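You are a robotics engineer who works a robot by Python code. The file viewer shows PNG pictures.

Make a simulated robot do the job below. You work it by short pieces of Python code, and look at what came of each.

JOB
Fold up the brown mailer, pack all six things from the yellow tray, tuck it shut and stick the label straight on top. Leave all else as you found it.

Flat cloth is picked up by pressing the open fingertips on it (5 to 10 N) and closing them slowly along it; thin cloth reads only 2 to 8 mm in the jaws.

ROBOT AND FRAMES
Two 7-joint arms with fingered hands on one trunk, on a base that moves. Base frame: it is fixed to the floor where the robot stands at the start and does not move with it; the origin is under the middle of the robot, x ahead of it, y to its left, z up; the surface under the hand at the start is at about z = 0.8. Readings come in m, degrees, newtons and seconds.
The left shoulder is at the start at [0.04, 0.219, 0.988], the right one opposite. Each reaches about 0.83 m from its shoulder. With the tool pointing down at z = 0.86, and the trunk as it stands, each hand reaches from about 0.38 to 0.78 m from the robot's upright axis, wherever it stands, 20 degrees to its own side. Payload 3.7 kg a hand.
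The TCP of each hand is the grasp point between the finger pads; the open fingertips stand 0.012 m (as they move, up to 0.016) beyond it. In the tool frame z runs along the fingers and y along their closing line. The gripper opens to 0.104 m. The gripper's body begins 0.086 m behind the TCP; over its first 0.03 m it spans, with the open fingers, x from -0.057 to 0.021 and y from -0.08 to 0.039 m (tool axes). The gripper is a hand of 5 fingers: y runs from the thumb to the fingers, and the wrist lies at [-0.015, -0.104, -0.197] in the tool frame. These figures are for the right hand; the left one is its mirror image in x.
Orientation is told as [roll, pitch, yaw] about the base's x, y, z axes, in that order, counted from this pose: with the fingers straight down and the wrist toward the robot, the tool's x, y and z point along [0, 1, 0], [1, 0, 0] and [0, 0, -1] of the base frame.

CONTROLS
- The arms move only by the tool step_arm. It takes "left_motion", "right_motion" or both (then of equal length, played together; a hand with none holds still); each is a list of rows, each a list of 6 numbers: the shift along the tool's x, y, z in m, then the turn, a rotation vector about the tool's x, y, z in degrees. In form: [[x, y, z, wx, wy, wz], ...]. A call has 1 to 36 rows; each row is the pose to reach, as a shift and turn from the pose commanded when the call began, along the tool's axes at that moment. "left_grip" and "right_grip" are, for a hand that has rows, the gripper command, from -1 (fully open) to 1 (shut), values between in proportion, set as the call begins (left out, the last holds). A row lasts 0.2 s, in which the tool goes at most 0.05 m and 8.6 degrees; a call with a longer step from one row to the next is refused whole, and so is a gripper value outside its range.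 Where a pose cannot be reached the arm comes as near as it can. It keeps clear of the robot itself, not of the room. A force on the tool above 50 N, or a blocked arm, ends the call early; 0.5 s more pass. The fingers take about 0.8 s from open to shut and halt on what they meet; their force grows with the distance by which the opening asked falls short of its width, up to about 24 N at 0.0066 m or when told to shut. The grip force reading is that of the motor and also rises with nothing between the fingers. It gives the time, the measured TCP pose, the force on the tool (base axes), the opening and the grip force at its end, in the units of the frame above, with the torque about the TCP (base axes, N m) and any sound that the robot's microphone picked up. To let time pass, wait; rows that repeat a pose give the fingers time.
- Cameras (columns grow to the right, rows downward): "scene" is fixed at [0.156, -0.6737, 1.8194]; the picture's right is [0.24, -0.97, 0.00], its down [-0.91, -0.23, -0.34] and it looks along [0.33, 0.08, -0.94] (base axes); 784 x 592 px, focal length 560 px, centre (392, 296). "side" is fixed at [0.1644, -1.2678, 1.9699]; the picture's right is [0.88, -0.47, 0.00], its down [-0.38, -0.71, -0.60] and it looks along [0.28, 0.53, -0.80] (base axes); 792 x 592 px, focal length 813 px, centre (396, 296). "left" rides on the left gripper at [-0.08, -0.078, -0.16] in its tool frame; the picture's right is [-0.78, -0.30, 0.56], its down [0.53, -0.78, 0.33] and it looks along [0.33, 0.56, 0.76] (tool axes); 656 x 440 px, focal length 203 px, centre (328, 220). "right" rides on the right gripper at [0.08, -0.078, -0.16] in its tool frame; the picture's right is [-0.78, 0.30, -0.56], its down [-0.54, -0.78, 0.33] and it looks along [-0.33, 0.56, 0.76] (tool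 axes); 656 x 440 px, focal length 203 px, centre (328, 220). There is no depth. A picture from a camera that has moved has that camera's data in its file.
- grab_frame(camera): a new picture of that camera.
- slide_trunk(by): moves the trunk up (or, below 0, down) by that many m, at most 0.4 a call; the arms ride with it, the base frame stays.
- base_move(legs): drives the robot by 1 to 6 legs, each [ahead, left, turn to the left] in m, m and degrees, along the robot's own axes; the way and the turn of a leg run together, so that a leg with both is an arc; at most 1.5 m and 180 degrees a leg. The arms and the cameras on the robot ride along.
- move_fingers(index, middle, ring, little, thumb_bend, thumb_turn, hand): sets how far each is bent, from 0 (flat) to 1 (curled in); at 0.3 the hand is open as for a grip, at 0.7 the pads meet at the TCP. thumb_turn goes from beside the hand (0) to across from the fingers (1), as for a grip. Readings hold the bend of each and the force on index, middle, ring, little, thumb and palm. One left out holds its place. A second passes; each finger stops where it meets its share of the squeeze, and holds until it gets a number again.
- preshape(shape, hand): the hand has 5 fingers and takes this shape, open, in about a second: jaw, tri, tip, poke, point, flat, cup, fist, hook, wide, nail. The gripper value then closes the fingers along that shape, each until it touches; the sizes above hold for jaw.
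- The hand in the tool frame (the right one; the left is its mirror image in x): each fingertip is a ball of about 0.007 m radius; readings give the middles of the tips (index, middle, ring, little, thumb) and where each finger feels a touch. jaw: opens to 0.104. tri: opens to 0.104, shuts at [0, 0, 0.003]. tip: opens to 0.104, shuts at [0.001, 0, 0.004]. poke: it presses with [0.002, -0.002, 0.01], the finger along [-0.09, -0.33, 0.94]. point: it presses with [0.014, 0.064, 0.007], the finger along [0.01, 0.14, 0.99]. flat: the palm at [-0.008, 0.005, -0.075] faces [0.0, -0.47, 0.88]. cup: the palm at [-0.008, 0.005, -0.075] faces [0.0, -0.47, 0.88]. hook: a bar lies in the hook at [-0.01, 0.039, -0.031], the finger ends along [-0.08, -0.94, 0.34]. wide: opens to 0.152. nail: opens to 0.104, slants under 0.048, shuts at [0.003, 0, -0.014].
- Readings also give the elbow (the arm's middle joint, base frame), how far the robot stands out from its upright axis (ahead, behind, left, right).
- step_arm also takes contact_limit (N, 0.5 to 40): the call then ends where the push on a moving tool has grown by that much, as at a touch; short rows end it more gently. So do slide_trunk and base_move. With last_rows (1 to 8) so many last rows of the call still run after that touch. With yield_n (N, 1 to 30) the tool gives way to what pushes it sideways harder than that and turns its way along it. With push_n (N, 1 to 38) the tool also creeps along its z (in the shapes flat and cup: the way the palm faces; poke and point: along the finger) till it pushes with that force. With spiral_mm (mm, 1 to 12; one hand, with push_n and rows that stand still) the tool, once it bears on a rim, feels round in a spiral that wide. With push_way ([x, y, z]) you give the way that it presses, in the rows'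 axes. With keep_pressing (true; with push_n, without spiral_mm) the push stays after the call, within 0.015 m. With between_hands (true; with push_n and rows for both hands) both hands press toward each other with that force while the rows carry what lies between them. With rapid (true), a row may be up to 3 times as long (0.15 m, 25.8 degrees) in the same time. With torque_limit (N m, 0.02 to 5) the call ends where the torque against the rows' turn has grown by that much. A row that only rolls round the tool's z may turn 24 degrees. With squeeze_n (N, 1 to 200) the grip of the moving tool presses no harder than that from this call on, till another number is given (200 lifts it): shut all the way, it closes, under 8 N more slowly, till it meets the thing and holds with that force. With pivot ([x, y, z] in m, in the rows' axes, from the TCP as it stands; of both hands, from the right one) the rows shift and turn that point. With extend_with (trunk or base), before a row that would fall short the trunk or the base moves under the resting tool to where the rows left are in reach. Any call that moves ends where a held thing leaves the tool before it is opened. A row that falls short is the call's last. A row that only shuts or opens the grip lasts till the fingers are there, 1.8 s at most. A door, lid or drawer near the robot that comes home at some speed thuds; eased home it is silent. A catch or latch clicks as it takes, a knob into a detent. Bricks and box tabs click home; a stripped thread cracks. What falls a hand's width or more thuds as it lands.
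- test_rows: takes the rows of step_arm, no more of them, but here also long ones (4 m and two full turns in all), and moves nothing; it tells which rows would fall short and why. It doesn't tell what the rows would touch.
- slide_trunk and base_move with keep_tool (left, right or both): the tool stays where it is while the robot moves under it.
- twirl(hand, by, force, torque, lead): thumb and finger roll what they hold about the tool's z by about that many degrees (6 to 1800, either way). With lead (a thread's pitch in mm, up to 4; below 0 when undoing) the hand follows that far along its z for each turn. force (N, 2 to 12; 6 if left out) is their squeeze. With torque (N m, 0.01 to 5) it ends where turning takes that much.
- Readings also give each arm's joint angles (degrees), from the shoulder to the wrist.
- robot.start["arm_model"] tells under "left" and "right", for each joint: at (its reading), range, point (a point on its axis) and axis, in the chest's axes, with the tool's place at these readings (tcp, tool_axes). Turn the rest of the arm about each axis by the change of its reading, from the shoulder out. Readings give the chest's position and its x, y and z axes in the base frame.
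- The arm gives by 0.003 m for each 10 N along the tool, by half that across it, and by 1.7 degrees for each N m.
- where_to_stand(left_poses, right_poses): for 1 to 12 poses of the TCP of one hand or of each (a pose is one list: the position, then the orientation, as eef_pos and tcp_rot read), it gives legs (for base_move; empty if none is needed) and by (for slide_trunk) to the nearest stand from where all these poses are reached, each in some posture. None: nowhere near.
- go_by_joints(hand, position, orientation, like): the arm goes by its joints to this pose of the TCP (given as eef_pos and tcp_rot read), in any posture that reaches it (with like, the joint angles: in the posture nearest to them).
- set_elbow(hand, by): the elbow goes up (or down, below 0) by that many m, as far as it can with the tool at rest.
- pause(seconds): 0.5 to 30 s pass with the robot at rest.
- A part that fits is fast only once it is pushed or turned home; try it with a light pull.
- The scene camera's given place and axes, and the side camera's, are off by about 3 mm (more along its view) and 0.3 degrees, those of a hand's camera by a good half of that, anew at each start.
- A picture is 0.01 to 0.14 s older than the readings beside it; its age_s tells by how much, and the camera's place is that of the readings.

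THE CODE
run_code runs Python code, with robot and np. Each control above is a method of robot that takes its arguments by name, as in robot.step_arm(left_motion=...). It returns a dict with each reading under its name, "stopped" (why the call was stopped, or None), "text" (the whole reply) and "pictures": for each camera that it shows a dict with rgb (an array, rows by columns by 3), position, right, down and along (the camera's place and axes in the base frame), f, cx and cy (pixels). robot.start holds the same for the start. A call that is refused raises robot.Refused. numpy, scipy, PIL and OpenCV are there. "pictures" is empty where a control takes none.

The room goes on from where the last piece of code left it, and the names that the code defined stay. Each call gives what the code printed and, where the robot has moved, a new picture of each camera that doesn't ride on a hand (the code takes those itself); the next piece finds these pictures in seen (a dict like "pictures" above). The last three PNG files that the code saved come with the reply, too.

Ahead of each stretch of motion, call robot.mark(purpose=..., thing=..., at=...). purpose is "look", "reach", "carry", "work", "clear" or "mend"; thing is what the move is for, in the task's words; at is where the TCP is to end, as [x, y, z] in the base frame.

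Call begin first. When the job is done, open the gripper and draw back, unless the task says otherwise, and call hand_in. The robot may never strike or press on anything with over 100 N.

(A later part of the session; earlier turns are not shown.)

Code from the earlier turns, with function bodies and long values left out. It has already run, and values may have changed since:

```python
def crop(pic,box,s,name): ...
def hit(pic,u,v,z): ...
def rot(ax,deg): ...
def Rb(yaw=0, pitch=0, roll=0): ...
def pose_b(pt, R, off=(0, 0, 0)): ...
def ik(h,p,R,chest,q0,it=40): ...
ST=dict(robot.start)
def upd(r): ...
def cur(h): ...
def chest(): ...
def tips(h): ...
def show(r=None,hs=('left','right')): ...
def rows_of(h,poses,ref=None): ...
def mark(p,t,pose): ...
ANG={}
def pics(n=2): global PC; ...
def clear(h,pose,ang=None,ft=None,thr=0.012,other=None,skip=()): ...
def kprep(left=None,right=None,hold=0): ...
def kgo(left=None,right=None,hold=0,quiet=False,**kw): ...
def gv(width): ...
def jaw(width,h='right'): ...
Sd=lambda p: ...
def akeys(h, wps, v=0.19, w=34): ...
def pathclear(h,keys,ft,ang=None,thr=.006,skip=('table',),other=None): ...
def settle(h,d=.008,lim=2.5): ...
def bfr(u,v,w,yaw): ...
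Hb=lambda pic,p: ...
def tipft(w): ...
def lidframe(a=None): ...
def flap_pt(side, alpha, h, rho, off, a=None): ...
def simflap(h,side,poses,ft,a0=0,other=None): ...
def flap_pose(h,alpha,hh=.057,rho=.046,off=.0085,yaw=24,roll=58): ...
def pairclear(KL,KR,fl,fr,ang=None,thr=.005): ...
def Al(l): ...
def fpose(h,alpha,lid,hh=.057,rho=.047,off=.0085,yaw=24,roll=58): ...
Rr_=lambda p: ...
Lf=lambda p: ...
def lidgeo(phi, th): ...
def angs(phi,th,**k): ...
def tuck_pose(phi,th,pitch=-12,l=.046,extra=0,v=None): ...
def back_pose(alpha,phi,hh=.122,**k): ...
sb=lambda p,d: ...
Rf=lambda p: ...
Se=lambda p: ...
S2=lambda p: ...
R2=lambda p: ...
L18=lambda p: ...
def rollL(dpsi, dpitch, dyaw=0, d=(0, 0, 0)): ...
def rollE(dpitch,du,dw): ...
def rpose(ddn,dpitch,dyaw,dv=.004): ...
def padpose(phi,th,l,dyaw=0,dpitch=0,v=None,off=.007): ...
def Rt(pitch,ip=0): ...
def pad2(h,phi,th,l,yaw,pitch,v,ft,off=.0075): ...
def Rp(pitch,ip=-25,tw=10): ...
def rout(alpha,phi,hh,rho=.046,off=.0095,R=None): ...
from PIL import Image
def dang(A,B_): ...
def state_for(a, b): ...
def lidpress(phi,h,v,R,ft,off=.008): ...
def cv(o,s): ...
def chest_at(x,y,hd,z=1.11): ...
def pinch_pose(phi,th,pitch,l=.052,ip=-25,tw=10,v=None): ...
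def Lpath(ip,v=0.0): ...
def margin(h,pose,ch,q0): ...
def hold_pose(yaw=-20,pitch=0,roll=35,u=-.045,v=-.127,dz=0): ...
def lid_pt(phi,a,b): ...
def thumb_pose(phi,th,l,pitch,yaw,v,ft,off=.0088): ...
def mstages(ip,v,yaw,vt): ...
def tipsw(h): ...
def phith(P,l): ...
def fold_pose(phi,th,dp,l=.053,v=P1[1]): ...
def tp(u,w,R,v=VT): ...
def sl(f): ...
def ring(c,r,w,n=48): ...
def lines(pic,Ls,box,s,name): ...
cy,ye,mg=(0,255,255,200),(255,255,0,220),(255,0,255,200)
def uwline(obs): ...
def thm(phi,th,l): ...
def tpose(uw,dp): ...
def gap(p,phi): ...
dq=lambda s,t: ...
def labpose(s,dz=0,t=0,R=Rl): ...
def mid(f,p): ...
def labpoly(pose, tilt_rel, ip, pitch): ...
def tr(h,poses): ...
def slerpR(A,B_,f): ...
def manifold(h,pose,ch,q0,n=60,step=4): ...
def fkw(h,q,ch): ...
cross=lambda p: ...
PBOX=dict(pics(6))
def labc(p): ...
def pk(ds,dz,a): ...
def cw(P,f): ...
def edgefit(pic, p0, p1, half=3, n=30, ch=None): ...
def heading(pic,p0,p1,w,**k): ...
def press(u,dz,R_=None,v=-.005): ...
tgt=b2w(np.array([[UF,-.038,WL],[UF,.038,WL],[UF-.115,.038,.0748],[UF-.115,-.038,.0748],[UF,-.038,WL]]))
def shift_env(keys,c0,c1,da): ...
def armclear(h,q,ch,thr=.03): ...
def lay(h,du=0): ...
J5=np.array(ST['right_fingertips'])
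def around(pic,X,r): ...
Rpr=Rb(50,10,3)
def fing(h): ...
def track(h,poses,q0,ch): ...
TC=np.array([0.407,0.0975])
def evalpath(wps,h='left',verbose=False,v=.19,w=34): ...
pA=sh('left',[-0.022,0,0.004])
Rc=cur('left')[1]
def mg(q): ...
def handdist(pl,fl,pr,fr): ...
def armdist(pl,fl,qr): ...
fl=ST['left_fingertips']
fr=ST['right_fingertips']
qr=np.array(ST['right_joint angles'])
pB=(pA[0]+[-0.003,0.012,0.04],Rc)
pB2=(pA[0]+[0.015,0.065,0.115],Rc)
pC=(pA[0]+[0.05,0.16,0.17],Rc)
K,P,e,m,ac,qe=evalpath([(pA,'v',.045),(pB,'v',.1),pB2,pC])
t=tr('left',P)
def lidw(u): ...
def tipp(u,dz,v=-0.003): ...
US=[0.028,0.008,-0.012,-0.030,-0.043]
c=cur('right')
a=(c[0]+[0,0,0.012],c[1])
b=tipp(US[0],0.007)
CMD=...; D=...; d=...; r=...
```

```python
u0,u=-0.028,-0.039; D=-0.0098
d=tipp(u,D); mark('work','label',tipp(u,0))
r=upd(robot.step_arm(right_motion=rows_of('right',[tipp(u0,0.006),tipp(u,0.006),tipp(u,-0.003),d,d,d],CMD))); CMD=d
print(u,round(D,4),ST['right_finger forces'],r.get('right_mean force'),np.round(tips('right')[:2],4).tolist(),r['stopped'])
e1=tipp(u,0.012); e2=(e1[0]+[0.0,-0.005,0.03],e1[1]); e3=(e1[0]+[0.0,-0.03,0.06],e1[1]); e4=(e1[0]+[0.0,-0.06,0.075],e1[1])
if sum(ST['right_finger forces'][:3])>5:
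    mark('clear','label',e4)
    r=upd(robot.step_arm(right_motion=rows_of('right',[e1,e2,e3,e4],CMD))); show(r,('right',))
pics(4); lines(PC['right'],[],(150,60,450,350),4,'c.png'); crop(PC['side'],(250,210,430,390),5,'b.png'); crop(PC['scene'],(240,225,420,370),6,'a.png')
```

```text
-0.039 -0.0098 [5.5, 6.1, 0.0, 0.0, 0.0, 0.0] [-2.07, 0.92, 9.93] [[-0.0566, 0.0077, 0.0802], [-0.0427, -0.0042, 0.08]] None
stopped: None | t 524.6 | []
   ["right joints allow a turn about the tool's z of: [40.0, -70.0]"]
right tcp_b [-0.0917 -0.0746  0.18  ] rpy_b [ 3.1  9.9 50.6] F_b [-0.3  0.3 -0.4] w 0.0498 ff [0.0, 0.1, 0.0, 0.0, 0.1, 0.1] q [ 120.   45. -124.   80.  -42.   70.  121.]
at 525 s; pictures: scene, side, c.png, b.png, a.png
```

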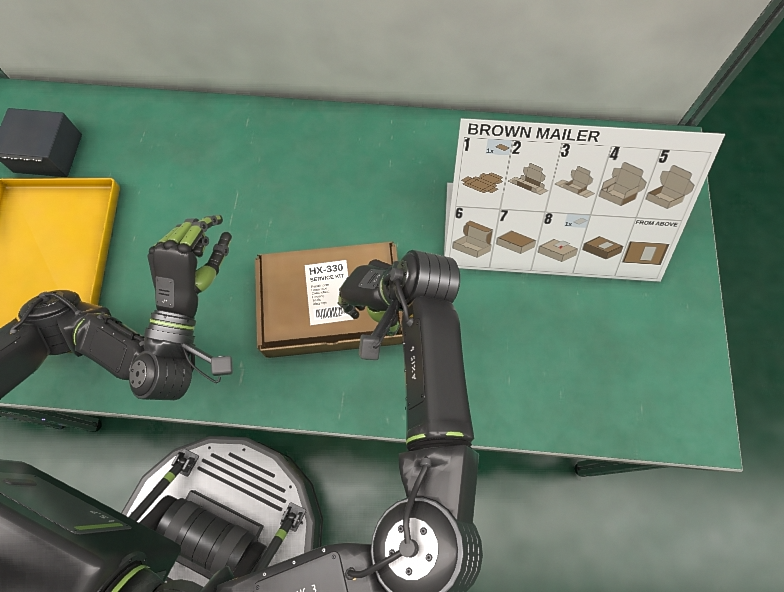

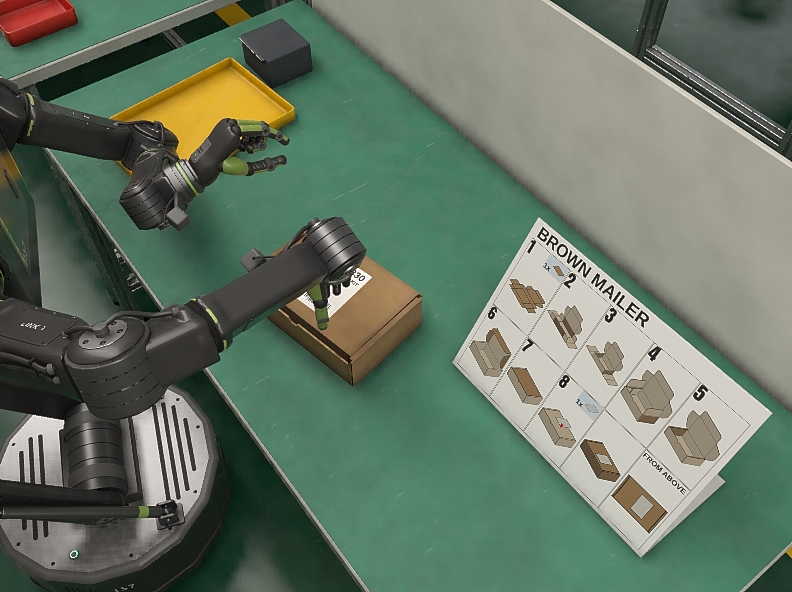

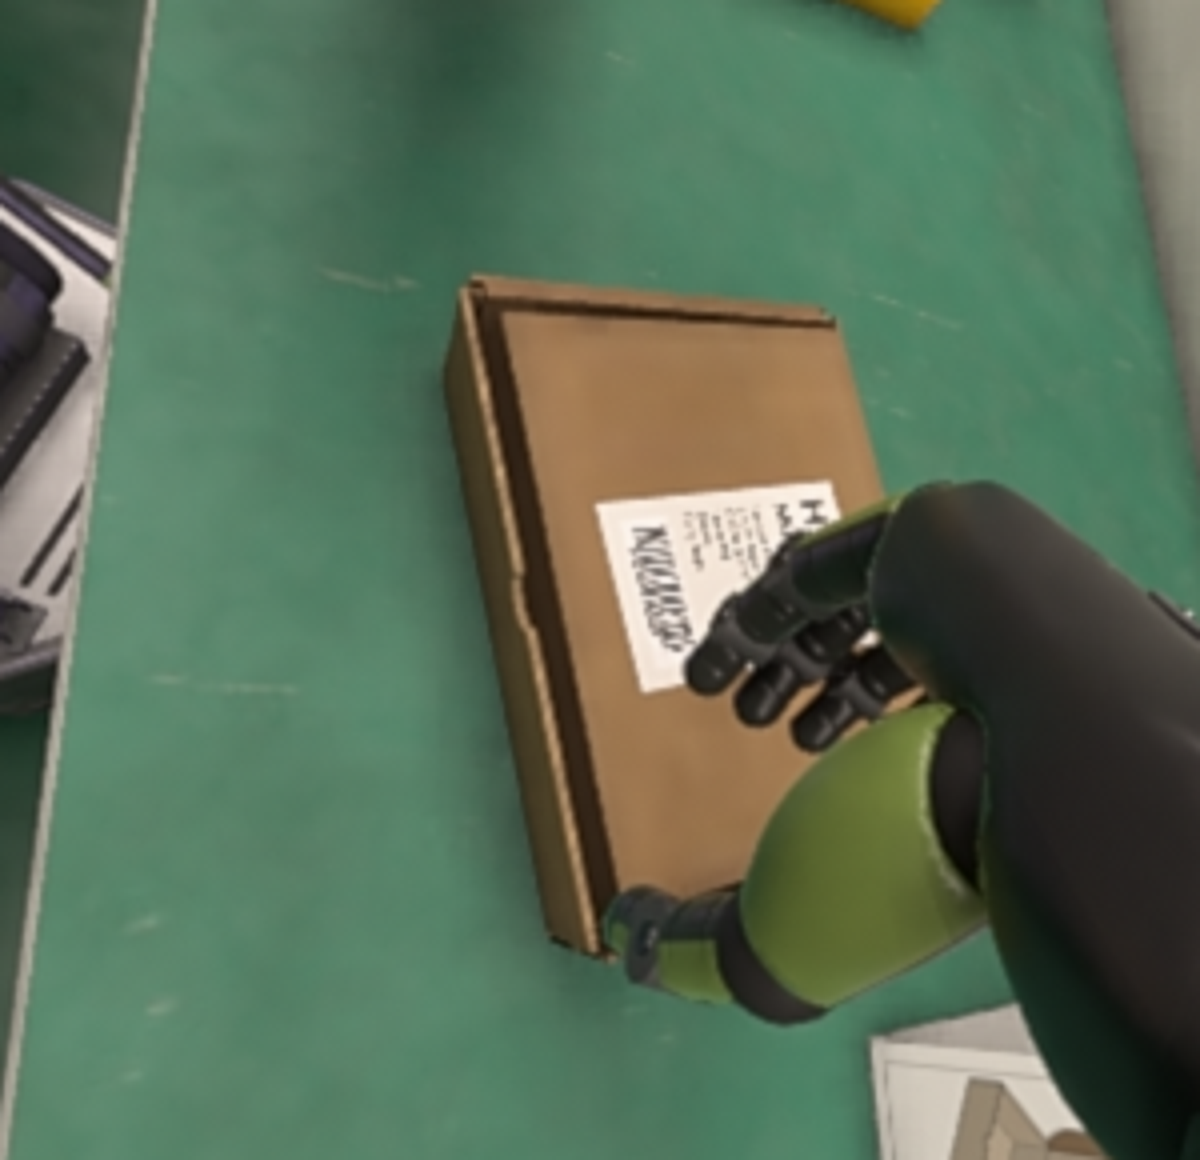

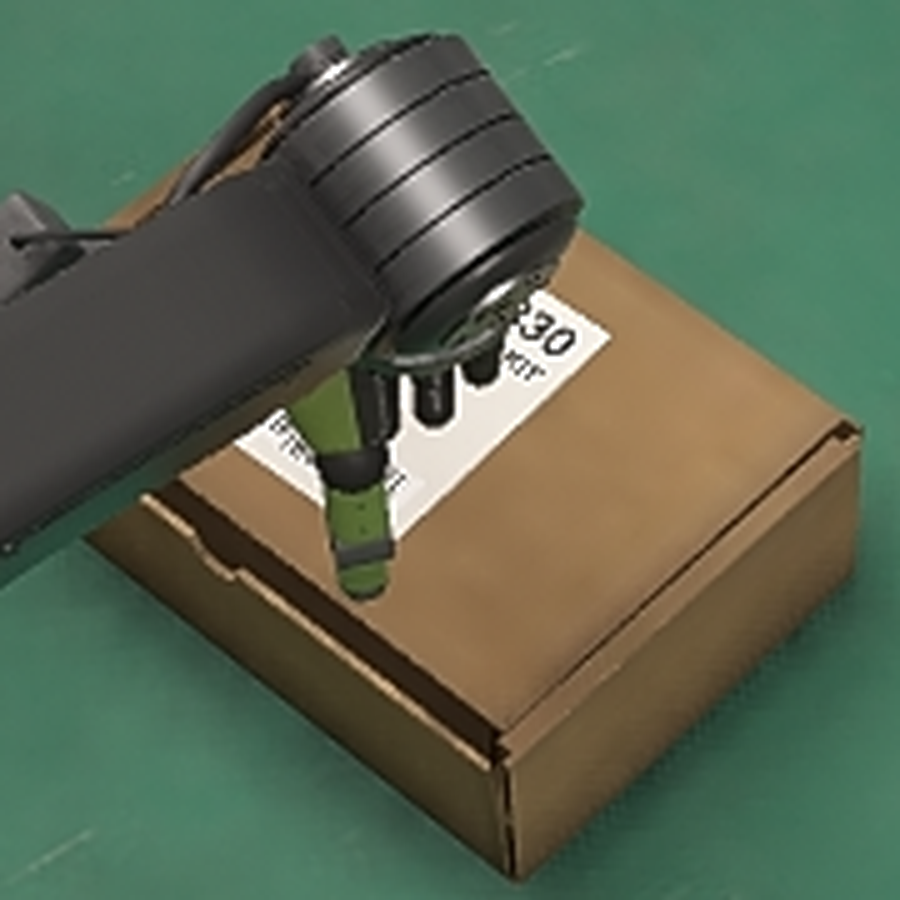

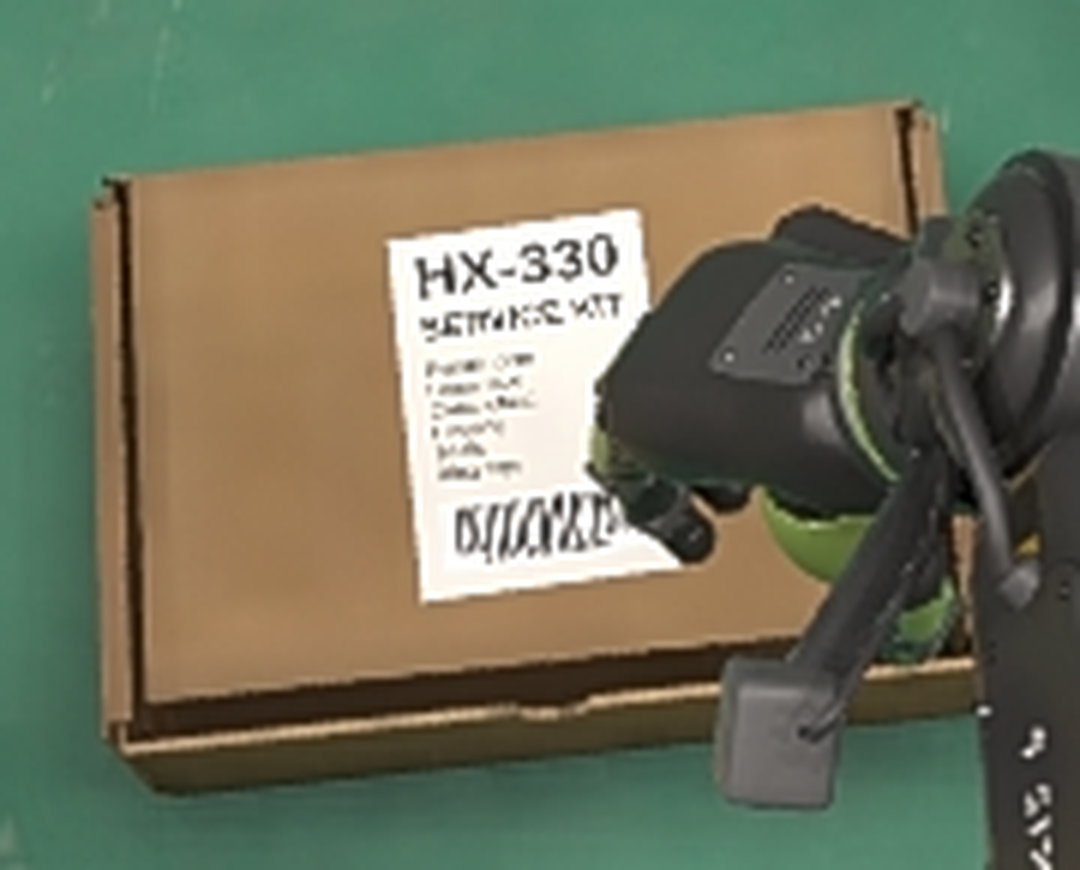

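```python
S=PC['scene']; f=lambda x,y:(240+x/6,225+y/6)
print('label left ',heading(S,f(420,585),f(390,260),0.0755))
print('label far  ',heading(S,f(625,211),f(405,239),0.0765))
print('label near ',heading(S,f(650,571),f(440,600),0.0745))
print('lid front  ',heading(S,f(780,638),f(170,702),0.074,ch=lambda g:g[...,0],half=2.5))
print('lid back   ',heading(S,f(870,104),f(160,176),0.0768,ch=lambda g:g[...,0],half=2.5))
print('lid left   ',heading(S,f(146,690),f(133,200),0.0755,ch=lambda g:g[...,0],half=1.5))
Rr=PC['right']; g=lambda x,y:(150+x/4,60+y/4)
print('R label left',heading(Rr,g(610,502),g(820,483),0.0755)); print('R label near',heading(Rr,g(640,682),g(600,515),0.0745)); print('R lid front',heading(Rr,g(612,860),g(505,330),0.074,ch=lambda g:g[...,0],half=2))
crop(PC['side'],(450,210,780,560),3.5,'a.png'); crop(PC['scene'],(440,110,730,290),4.5,'b.png'); crop(PC['left'],(0,0,656,440),2,'c.png')
```

```text
label left  (array([-0.0496,  0.0366,  0.0755]), array([0.0544, 0.0407, 0.0755]), 2.25)
label far   (array([ 0.063 , -0.0317,  0.0765]), array([0.0603, 0.0355, 0.0765]), 92.35)
label near  (array([-0.052 , -0.0304,  0.0745]), array([-0.0544,  0.0314,  0.0745]), 92.26)
lid front   (array([-0.0758, -0.0665,  0.074 ]), array([-0.0766,  0.111 ,  0.074 ]), 90.25)
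lid back    (array([ 0.0907, -0.1094,  0.0768]), array([0.09  , 0.109 , 0.0768]), 90.19)
lid left    (array([-0.0732,  0.1175,  0.0755]), array([0.0825, 0.1186, 0.0755]), 0.41)
R label left (array([-0.0485,  0.037 ,  0.0755]), array([0.0556, 0.0418, 0.0755]), 2.64)
R label near (array([-0.0516, -0.0346,  0.0745]), array([-0.0542,  0.0321,  0.0745]), 92.21)
R lid front (array([-0.0757, -0.0953,  0.074 ]), array([-0.0764,  0.1094,  0.074 ]), 90.19)
at 525 s; pictures: a.png, b.png, c.png
```

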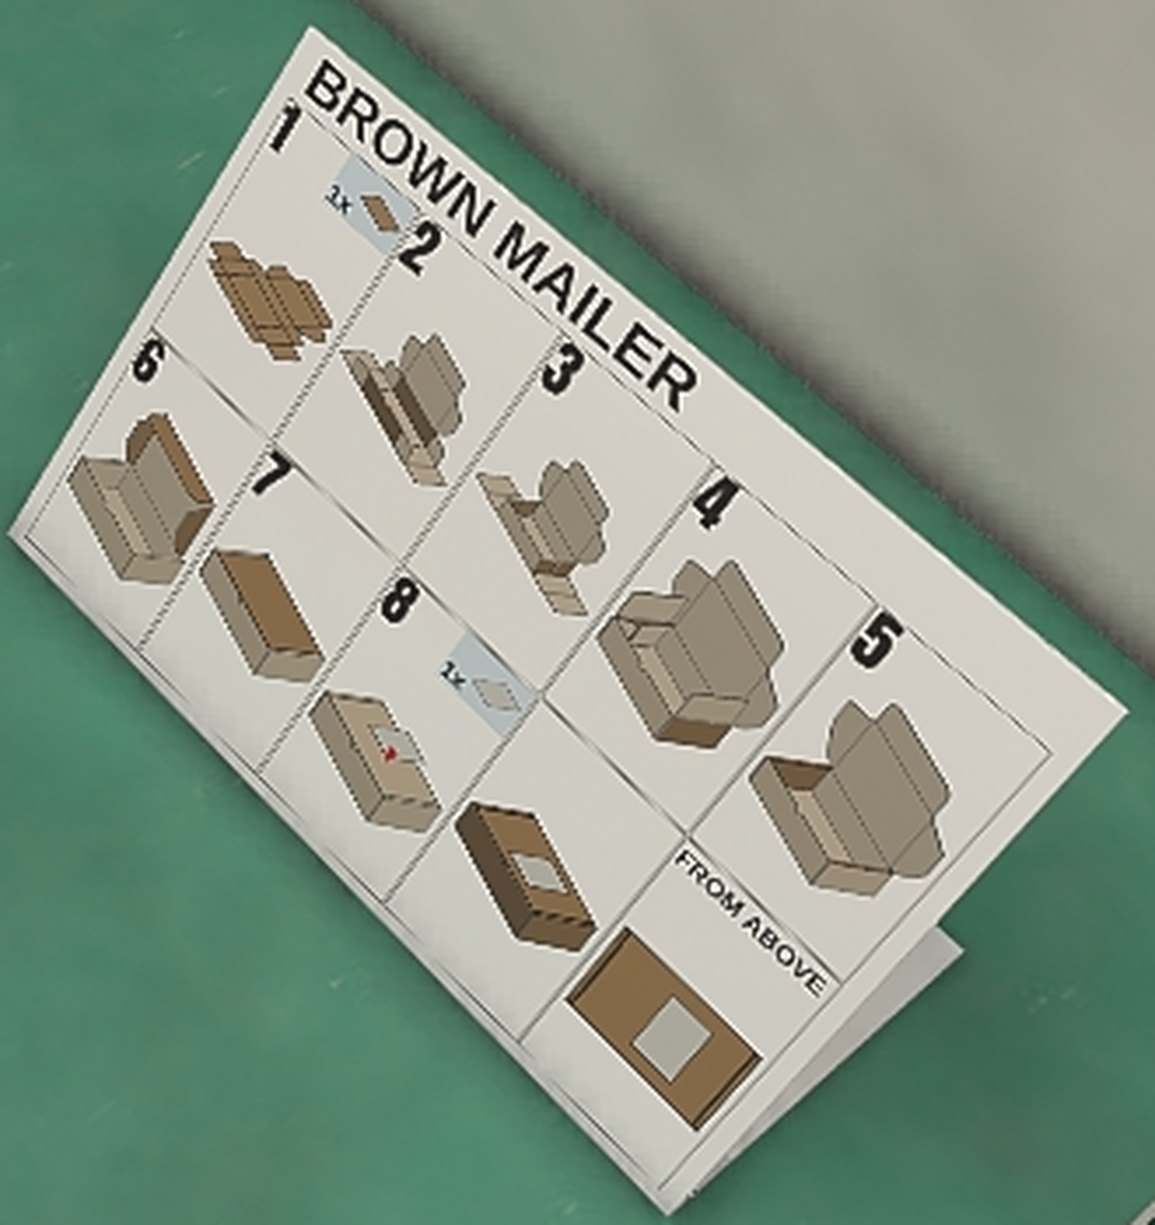

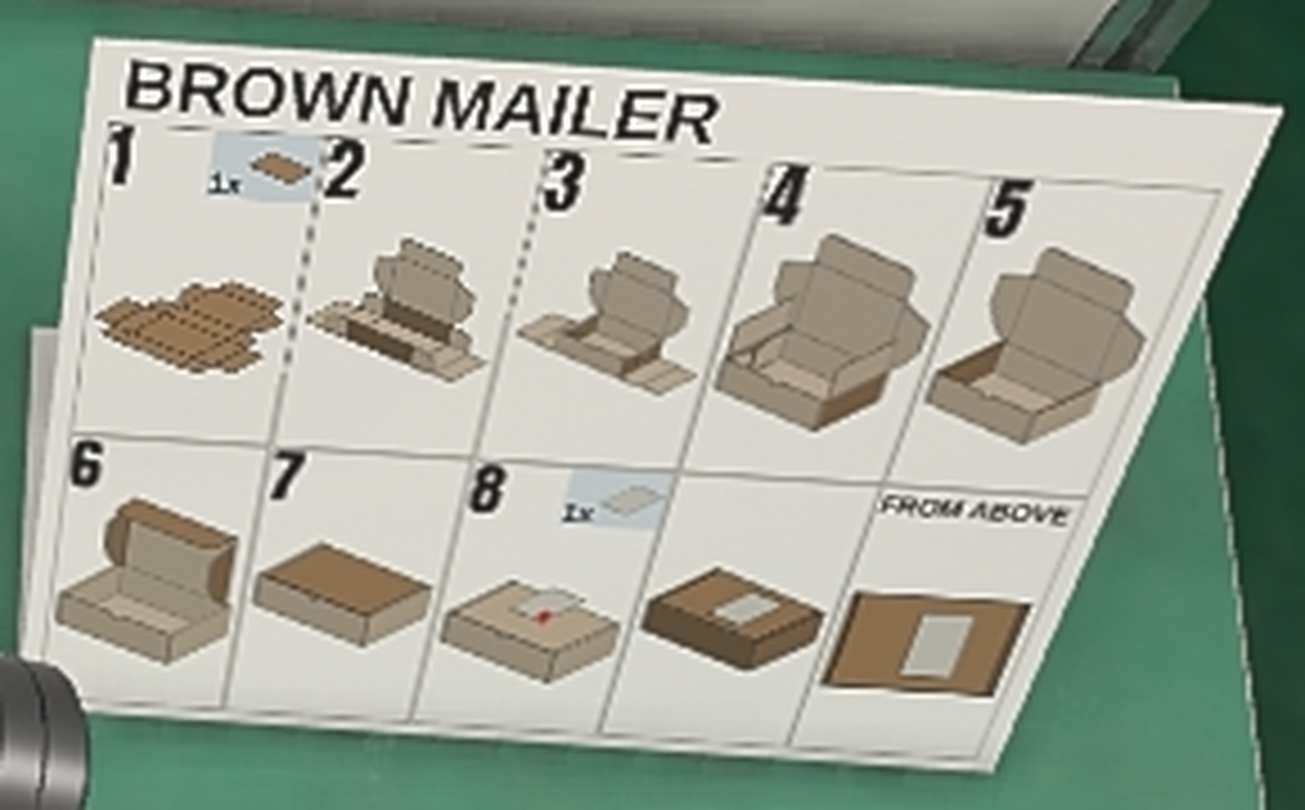

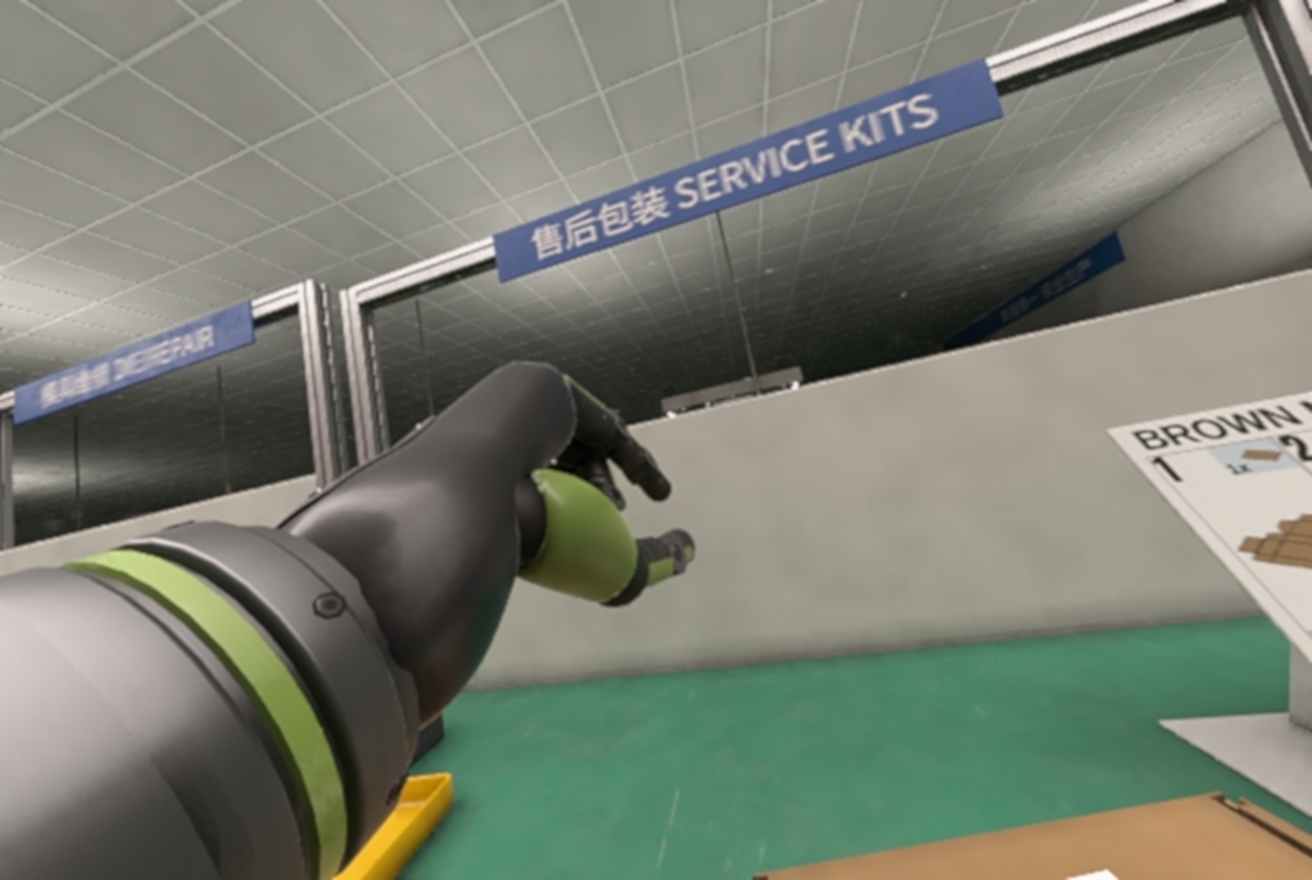

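```python
ch=chest(); qe=np.array(ST['left_joint angles'],float)
for yaw,pit,seed in [(-45,0,[48,95,-69,107,108,-36,-35]),(-45,0,[60,98,-85,107,-40,25,115]),(-45,-10,[40,100,-70,107,10,20,70]),(-45,-10,[72,98,-97,107,126,-28,-56]),(-30,0,[65,96,-87,113,85,-33,-2]),(-30,-10,[58,100,-87,115,91,-16,-10]),(-60,0,[73,91,-91,100,119,-47,-57])]:
  for z in (0.93,0.97):
    pose=(np.array([TC[0],TC[1],z]),Rb(yaw,pit,0)); qf,e2,_=ik('left',*pose,ch,seed)
    Q=[qe+(qf-qe)*s for s in np.linspace(0,1,21)]; Ps=[fkw('left',q,ch)[0] for q in Q]; X=np.array([p[0] for p in Ps]); d=(X[-1]-X[0])/np.linalg.norm(X[-1]-X[0]); dev=np.linalg.norm((X-X[0])-np.outer((X-X[0])@d,d),axis=1).max()
    T=track('left',[(pose[0]+[0,0,-s*(z-.815)],pose[1]) for s in np.linspace(0,1,8)],qf,ch)
    print(yaw,pit,z,np.round(qf),round(mg(qf)),round(e2,4),'dev',round(dev,3),'z',X[:,2].min().round(3),X[:,2].max().round(3),'xmax',X[:,0].max().round(3),'arm',min(min(list(armclear('left',q,ch,thr=.2).values())+[200]) for q in Q),[clear('left',p,ANG,fl,thr=.04) for p in Ps if clear('left',p,ANG,fl,thr=.04)][:2],np.round(T[-1][0]))
# tray now against before
a=crop(PC['side'],(70,30,330,220),4,'a.png'); b=crop(PBOX['side'],(70,30,330,220),4,'a.png'); Image.blend(a,b,.5).save('a.png')
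a=crop(PC['scene'],(0,90,200,400),3,'b.png'); b=crop(PBOX['scene'],(0,90,200,400),3,'b.png'); Image.blend(a,b,.5).save('b.png')
```

```text
-45 0 0.93 [ 56.  99. -58. 110. 111. -53. -28.] 34 0.0 dev 0.087 z 0.93 1.109 xmax 0.529 arm 30 [] [ 48.  94. -70. 107. 108. -35. -35.]
-45 0 0.97 [ 59.  99. -52. 110. 111. -61. -25.] 34 0.0 dev 0.086 z 0.969 1.123 xmax 0.529 arm 30 [] [ 48.  94. -70. 107. 108. -35. -35.]
-45 0 0.93 [ 58.  99. -59. 110. -70.  53. 152.] 20 0.0 dev 0.229 z 0.924 1.241 xmax 0.466 arm 30 [] [ 49.  94. -71. 107. -72.  35. 145.]
-45 0 0.97 [ 60.  99. -53. 110. -69.  61. 155.] 17 0.0001 dev 0.24 z 0.963 1.252 xmax 0.467 arm 30 [] [ 49.  94. -71. 107. -72.  35. 145.]
-45 -10 0.93 [ 15. 117. -39. 112. -19.  28. 109.] 30 0.0 dev 0.125 z 0.923 1.153 xmax 0.486 arm 24 [] [  9. 101. -45. 107. -25.  19. 101.]
-45 -10 0.97 [ 16. 121. -37. 111. -16.  32. 111.] 26 0.0001 dev 0.125 z 0.962 1.161 xmax 0.489 arm 26 [] [  9. 102. -44. 107. -24.  19. 101.]
-45 -10 0.93 [ 77. 103. -81. 112. 118. -45. -38.] 32 0.0 dev 0.096 z 0.93 1.11 xmax 0.535 arm 30 [] [ 72.  98. -98. 107. 127. -27. -56.]
-45 -10 0.97 [ 79. 103. -75. 111. 118. -52. -34.] 33 0.0001 dev 0.093 z 0.97 1.124 xmax 0.533 arm 30 [] [ 72.  98. -98. 107. 127. -27. -56.]
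-30 0 0.93 [ 75. 100. -74. 117.  95. -52.  -3.] 27 0.0 dev 0.068 z 0.93 1.141 xmax 0.492 arm 30 [] [ 65.  96. -87. 114.  84. -32.  -1.]
-30 0 0.97 [ 77.  99. -68. 116.  97. -60.  -3.] 28 0.0 dev 0.081 z 0.97 1.154 xmax 0.492 arm 30 [] [ 65.  96. -87. 114.  84. -32.  -1.]
-30 -10 0.93 [ 66. 107. -73. 120. 100. -35. -10.] 24 0.0 dev 0.073 z 0.93 1.12 xmax 0.508 arm 30 [] [ 58. 100. -88. 115.  89. -15.  -9.]
-30 -10 0.97 [ 69. 107. -67. 120. 103. -42.  -9.] 24 0.0 dev 0.083 z 0.97 1.134 xmax 0.509 arm 30 [] [ 58. 100. -87. 115.  89. -15.  -9.]
-60 0 0.93 [ 83.  94. -81. 104. 116. -64. -46.] 40 0.0 dev 0.097 z 0.93 1.119 xmax 0.534 arm 30 [] [ 73.  91. -93. 101. 119. -46. -57.]
-60 0 0.97 [ 86.  93. -76. 103. 116. -71. -42.] 41 0.0 dev 0.091 z 0.97 1.133 xmax 0.531 arm 30 [] [ 73.  91. -93. 101. 119. -46. -57.]
at 525 s; pictures: a.png, b.png
```

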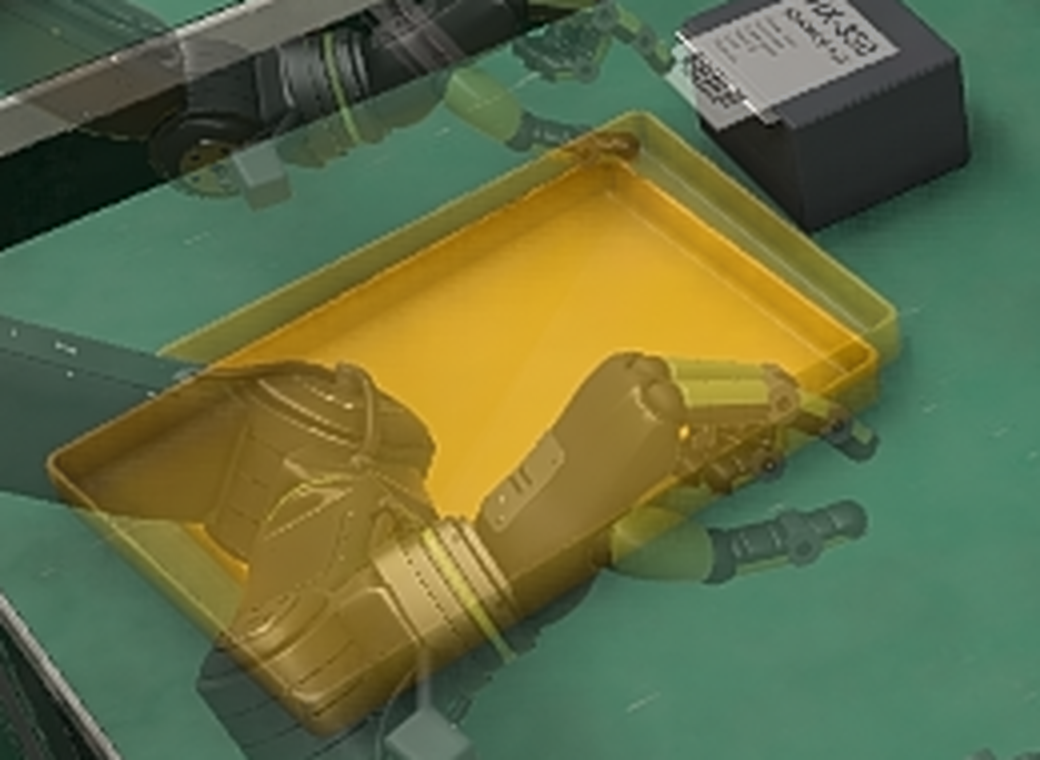

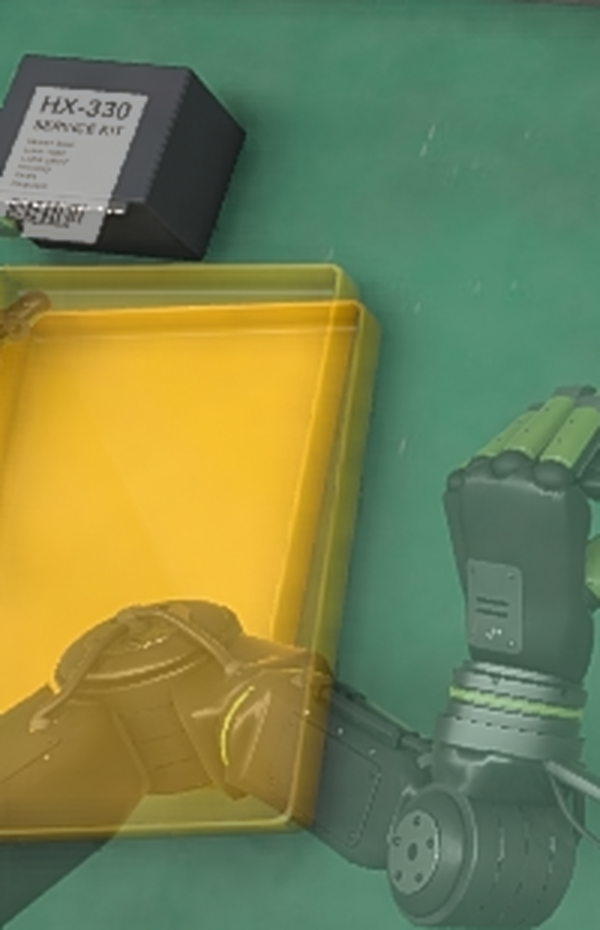

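```python
Rt=Rb(-30,0,0); ph=(np.array([TC[0],TC[1],0.93]),Rt)
mark('mend','yellow tray',ph)
r=upd(robot.go_by_joints(hand='left',position=[float(x) for x in ph[0]],orientation=[0,0,-30],like=[75,100,-74,117,95,-52,-3])); show(r); print(ST['left_eef_pos'],ST['left_elbow'],ST['chest position'])
pics(2); crop(PC['left'],(0,0,656,440),2,'c.png')
```

```text
stopped: None | t 529.0 | []
left tcp_b [0.147  0.5573 0.1267] rpy_b [  0.   -0.2 -50.4] F_b [0.1 0.3 0.1] w 0.0166 ff [0.0, 0.0, 0.0, 0.0, 0.1, 0.1] q [ 70. 100. -70. 117.  95. -51.  -4.]
right tcp_b [-0.091  -0.0747  0.1799] rpy_b [ 3.1 10.  50.6] F_b [ 0.6 -0.   0.3] w 0.0498 ff [0.0, 0.0, 0.1, 0.1, 0.0, 0.0] q [ 120.   45. -124.   80.  -42.   70.  121.]
[0.4077, 0.0981, 0.9292] [0.0538, 0.2801, 1.1352] [-0.0493, -0.2445, 1.1142]
at 529 s; pictures: scene, side, c.png
```

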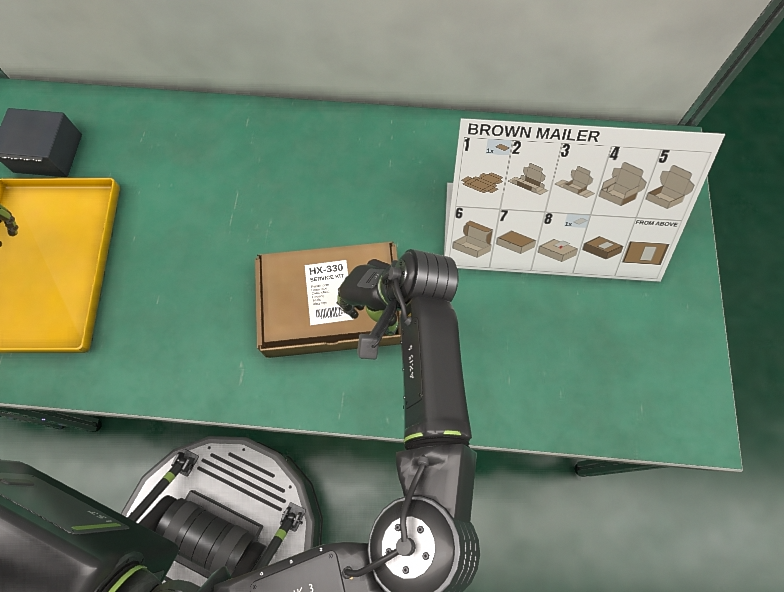

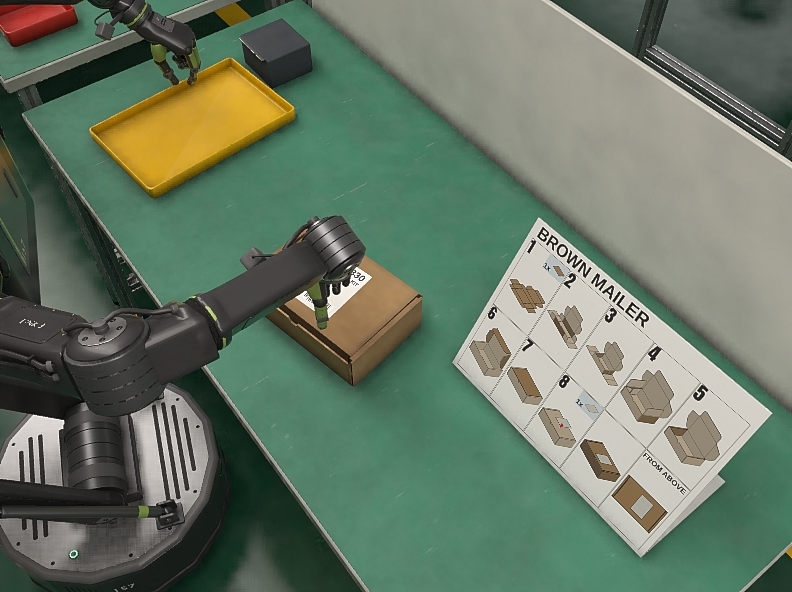

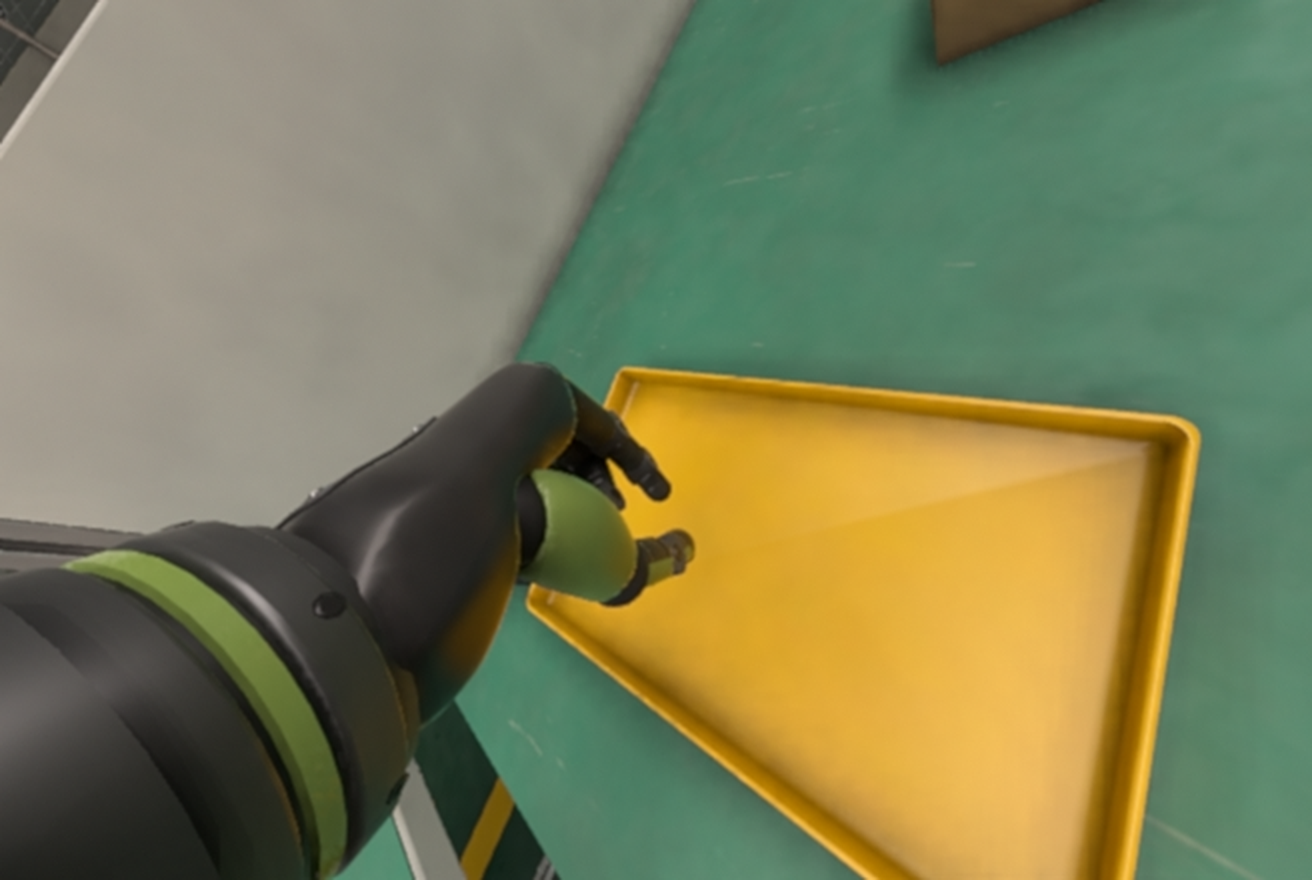

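```python
S0=robot.start['pictures']['side']; S1=PC['side']
im=Image.new('RGB',(2080,760)); im.paste(crop(S0,(70,30,330,220),4,'a.png'),(0,0)); im.paste(crop(S1,(70,30,330,220),4,'a.png'),(1040,0)); im.save('a.png')
pl=(np.array([TC[0],TC[1],0.824]),Rt)
pr=(np.array([0.34,-0.70,1.04]),Rb(50,5,0))
KL=akeys('left',[pl],v=.09); T=KL[-1][0]; KR=[(T,pr)]
pa=kprep(KL,KR); print(T,tr('left',pa['left']+[(pl[0]+[-.026,-.039,-.012],rot('z',2.5)@Rt)]),tr('right',pa['right']))
pathclear('right',KR,jaw(0.104),thr=.03)
```

```text
1.4000000000000001 every row is in reach every row is in reach
at 529 s; pictures: scene, side
```

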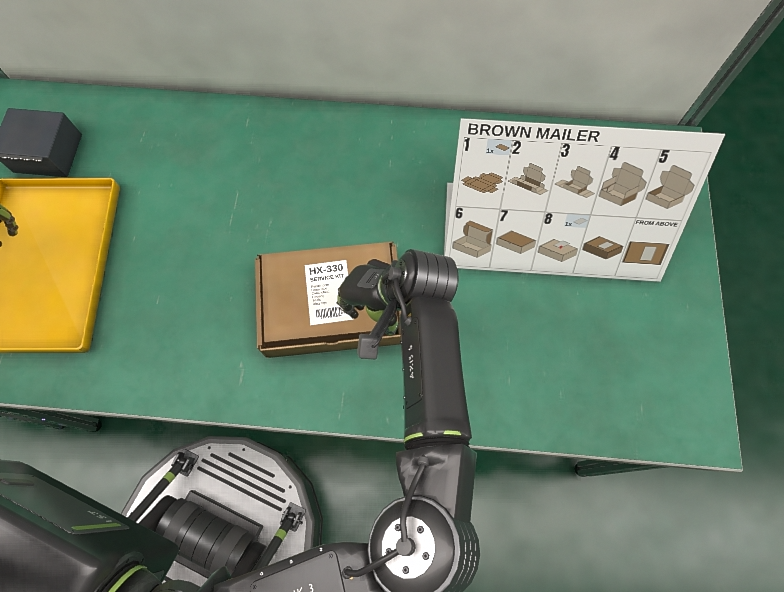

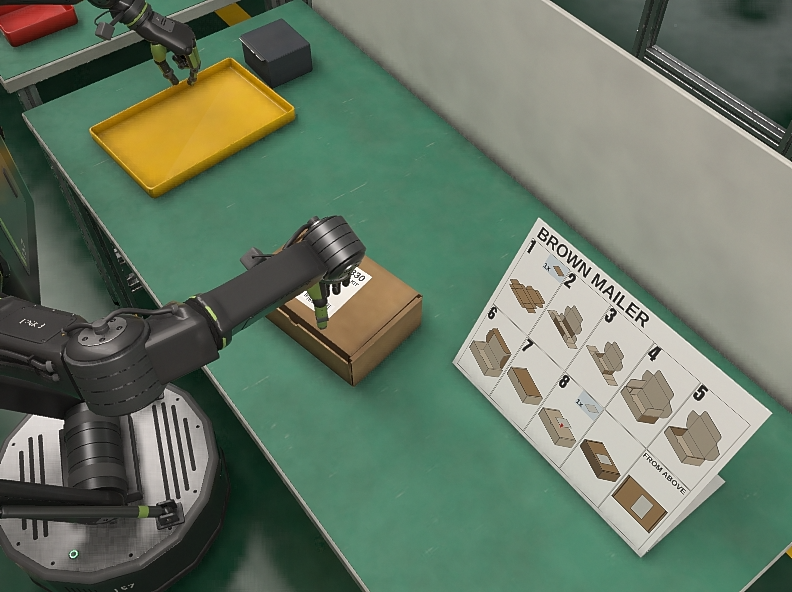

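```python
im=Image.new('RGB',(2080,760)); im.paste(crop(S0,(70,30,330,220),4,'t0.png'),(0,0)); im.paste(crop(S1,(70,30,330,220),4,'t1.png'),(1040,0)); im.save('t2.png')
```

```text
at 529 s; pictures: t0.png, t1.png
```

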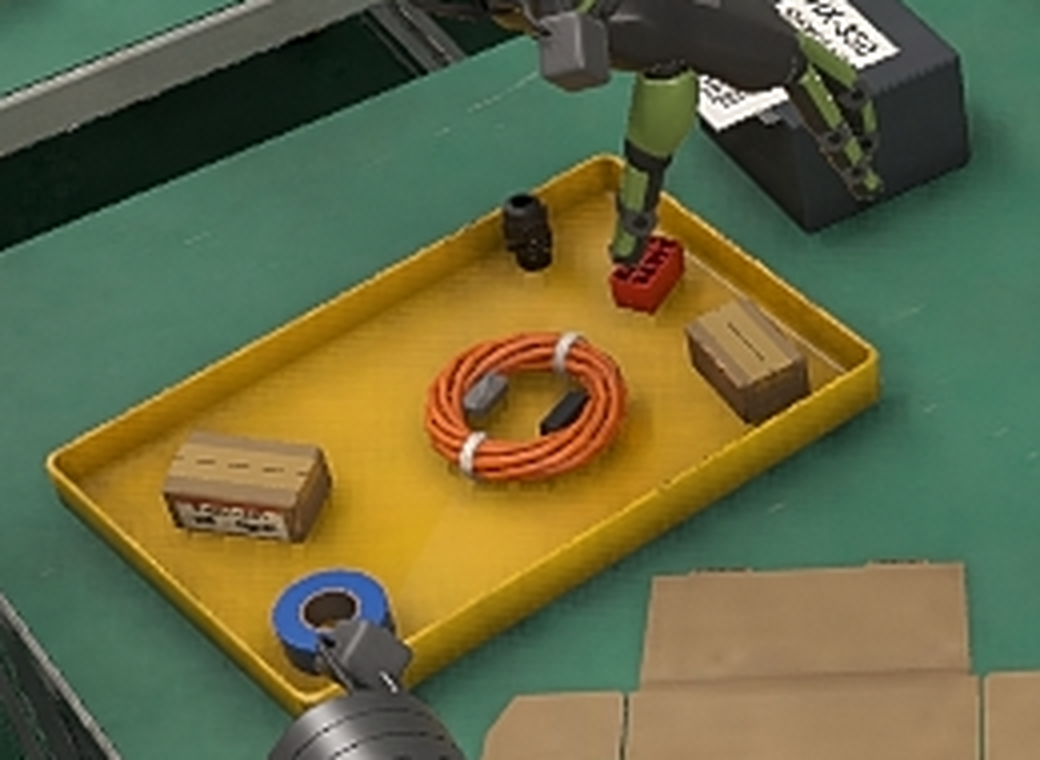

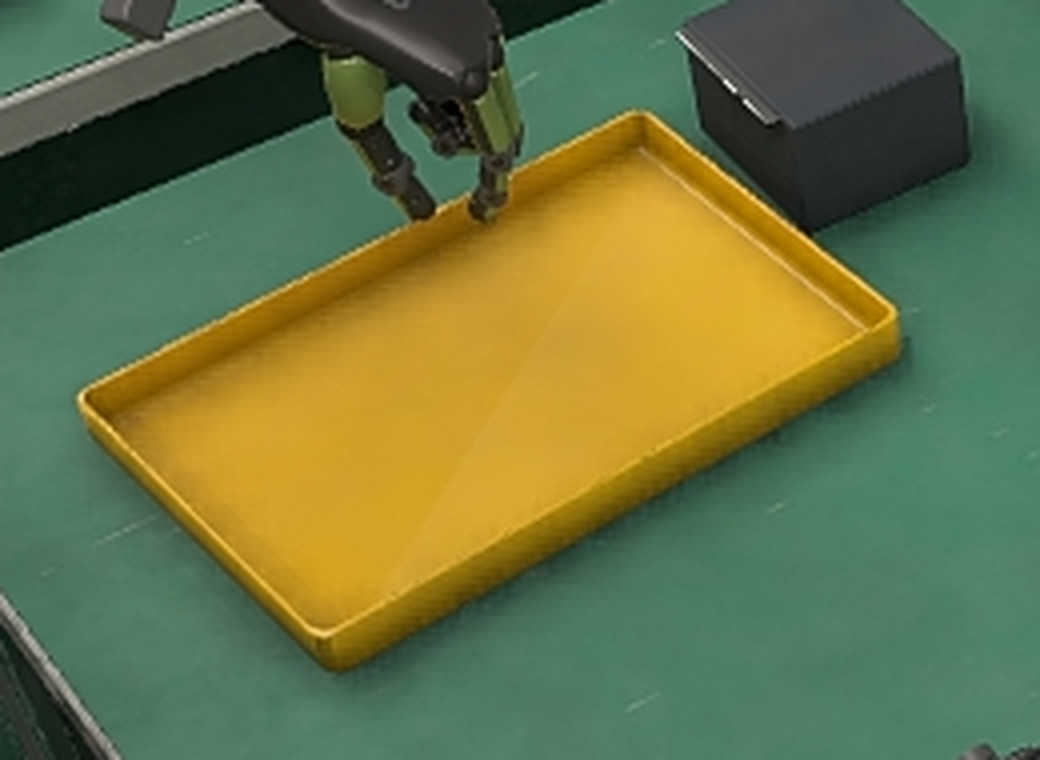

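```python
f4=lambda x,y:(70+x/4,30+y/4)
c0=np.array([hit(S1,*f4(*p),.833)[:2] for p in [(49,462),(606,157),(876,354),(308,700)]]); c1=np.array([hit(S1,*f4(*p),.833)[:2] for p in [(80,398),(638,113),(896,311),(325,635)]])
dT=c0.mean(0)-c1.mean(0); A_=c1-c1.mean(0); B0=c0-c0.mean(0); dA=np.degrees(np.arctan2((A_[:,0]*B0[:,1]-A_[:,1]*B0[:,0]).sum(),(A_*B0).sum())); print(c1.mean(0),dT,dA)
mark('mend','yellow tray',pl)
r=kgo(left=KL,right=KR,left_grip=gv(0.06),right_grip=-1.0,squeeze_n=200); print(np.round(tipsw('left'),3))
r=upd(robot.step_arm(left_motion=[[0]*6]*5,push_n=6)); show(r,('left',)); print(ST['left_eef_pos'])
if sum(ST['left_finger forces'])>3:
    c=cur('left'); pe=(c[0]+np.r_[dT*1.06,0],rot('z',dA)@c[1]); mark('mend','yellow tray',pe)
    r=kgo(left=[(1.4,pe)],hold=1,push_n=6); print(ST['left_eef_pos'])
pics(2); a=crop(PC['side'],(70,30,330,220),4,'t0.png'); b=crop(PBOX['side'],(70,30,330,220),4,'t0.png'); Image.blend(a,b,.5).save('t0.png')
```

```text
[0.40777513 0.09559579] [-0.02487819 -0.03323601] 1.867493238849309
stopped: None | t 531.5 | []
   ["left joints allow a turn about the tool's z of: [180.0, 0.0]", "right joints allow a turn about the tool's z of: [30.0, -70.0]"]
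left tcp_b [0.146  0.5583 0.0213] rpy_b [  0.    0.1 -49.9] F_b [ 1.  -0.5  0.1] w 0.0593 ff [0.0, 0.0, 0.0, 0.0, 0.0, 0.1] q [ 60.  97. -81. 114.  86. -33.  -2.]
right tcp_b [-0.1942 -0.1688  0.2366] rpy_b [ 0.2  5.3 29.8] F_b [-0.5 -0.4 -0.8] w 0.0965 ff [0.0, 0.0, 0.1, 0.0, 0.1, 0.0] q [ 132.   67. -123.   84.  -52.   77.  132.]
[[0.439 0.08  0.819]
 [0.407 0.108 0.871]
 [0.413 0.124 0.878]
 [0.417 0.135 0.885]
 [0.373 0.118 0.821]]
stopped: None | t 533.5 | [('left_mean force', [-0.23, 0.17, 2.9]), ('right_mean force', [0.04, 0.15, 0.05])]
   ["left joints allow a turn about the tool's z of: [0.0, 0.0]"]
left tcp_b [0.1451 0.5566 0.014 ] rpy_b [  0.   -0.2 -50. ] F_b [-1.   1.   6.6] w 0.0597 ff [3.5, 0.0, 0.0, 0.0, 4.0, 0.0] q [ 59.  96. -82. 113.  85. -31.  -1.]
[0.4062, 0.0968, 0.8165]
stopped: None | t 535.9 | []
   ["left joints allow a turn about the tool's z of: [0.0, -140.0]"]
left tcp_b [0.109  0.5322 0.0123] rpy_b [ -0.2   0.3 -48.2] F_b [ 1.4 -2.8  8.7] w 0.0735 ff [1.8, 0.0, 0.1, 0.1, 6.2, 0.0] q [ 58.  97. -82. 123.  68. -32.  19.]
[0.3807, 0.0614, 0.8148]
at 540 s; pictures: scene, side, t0.png
```

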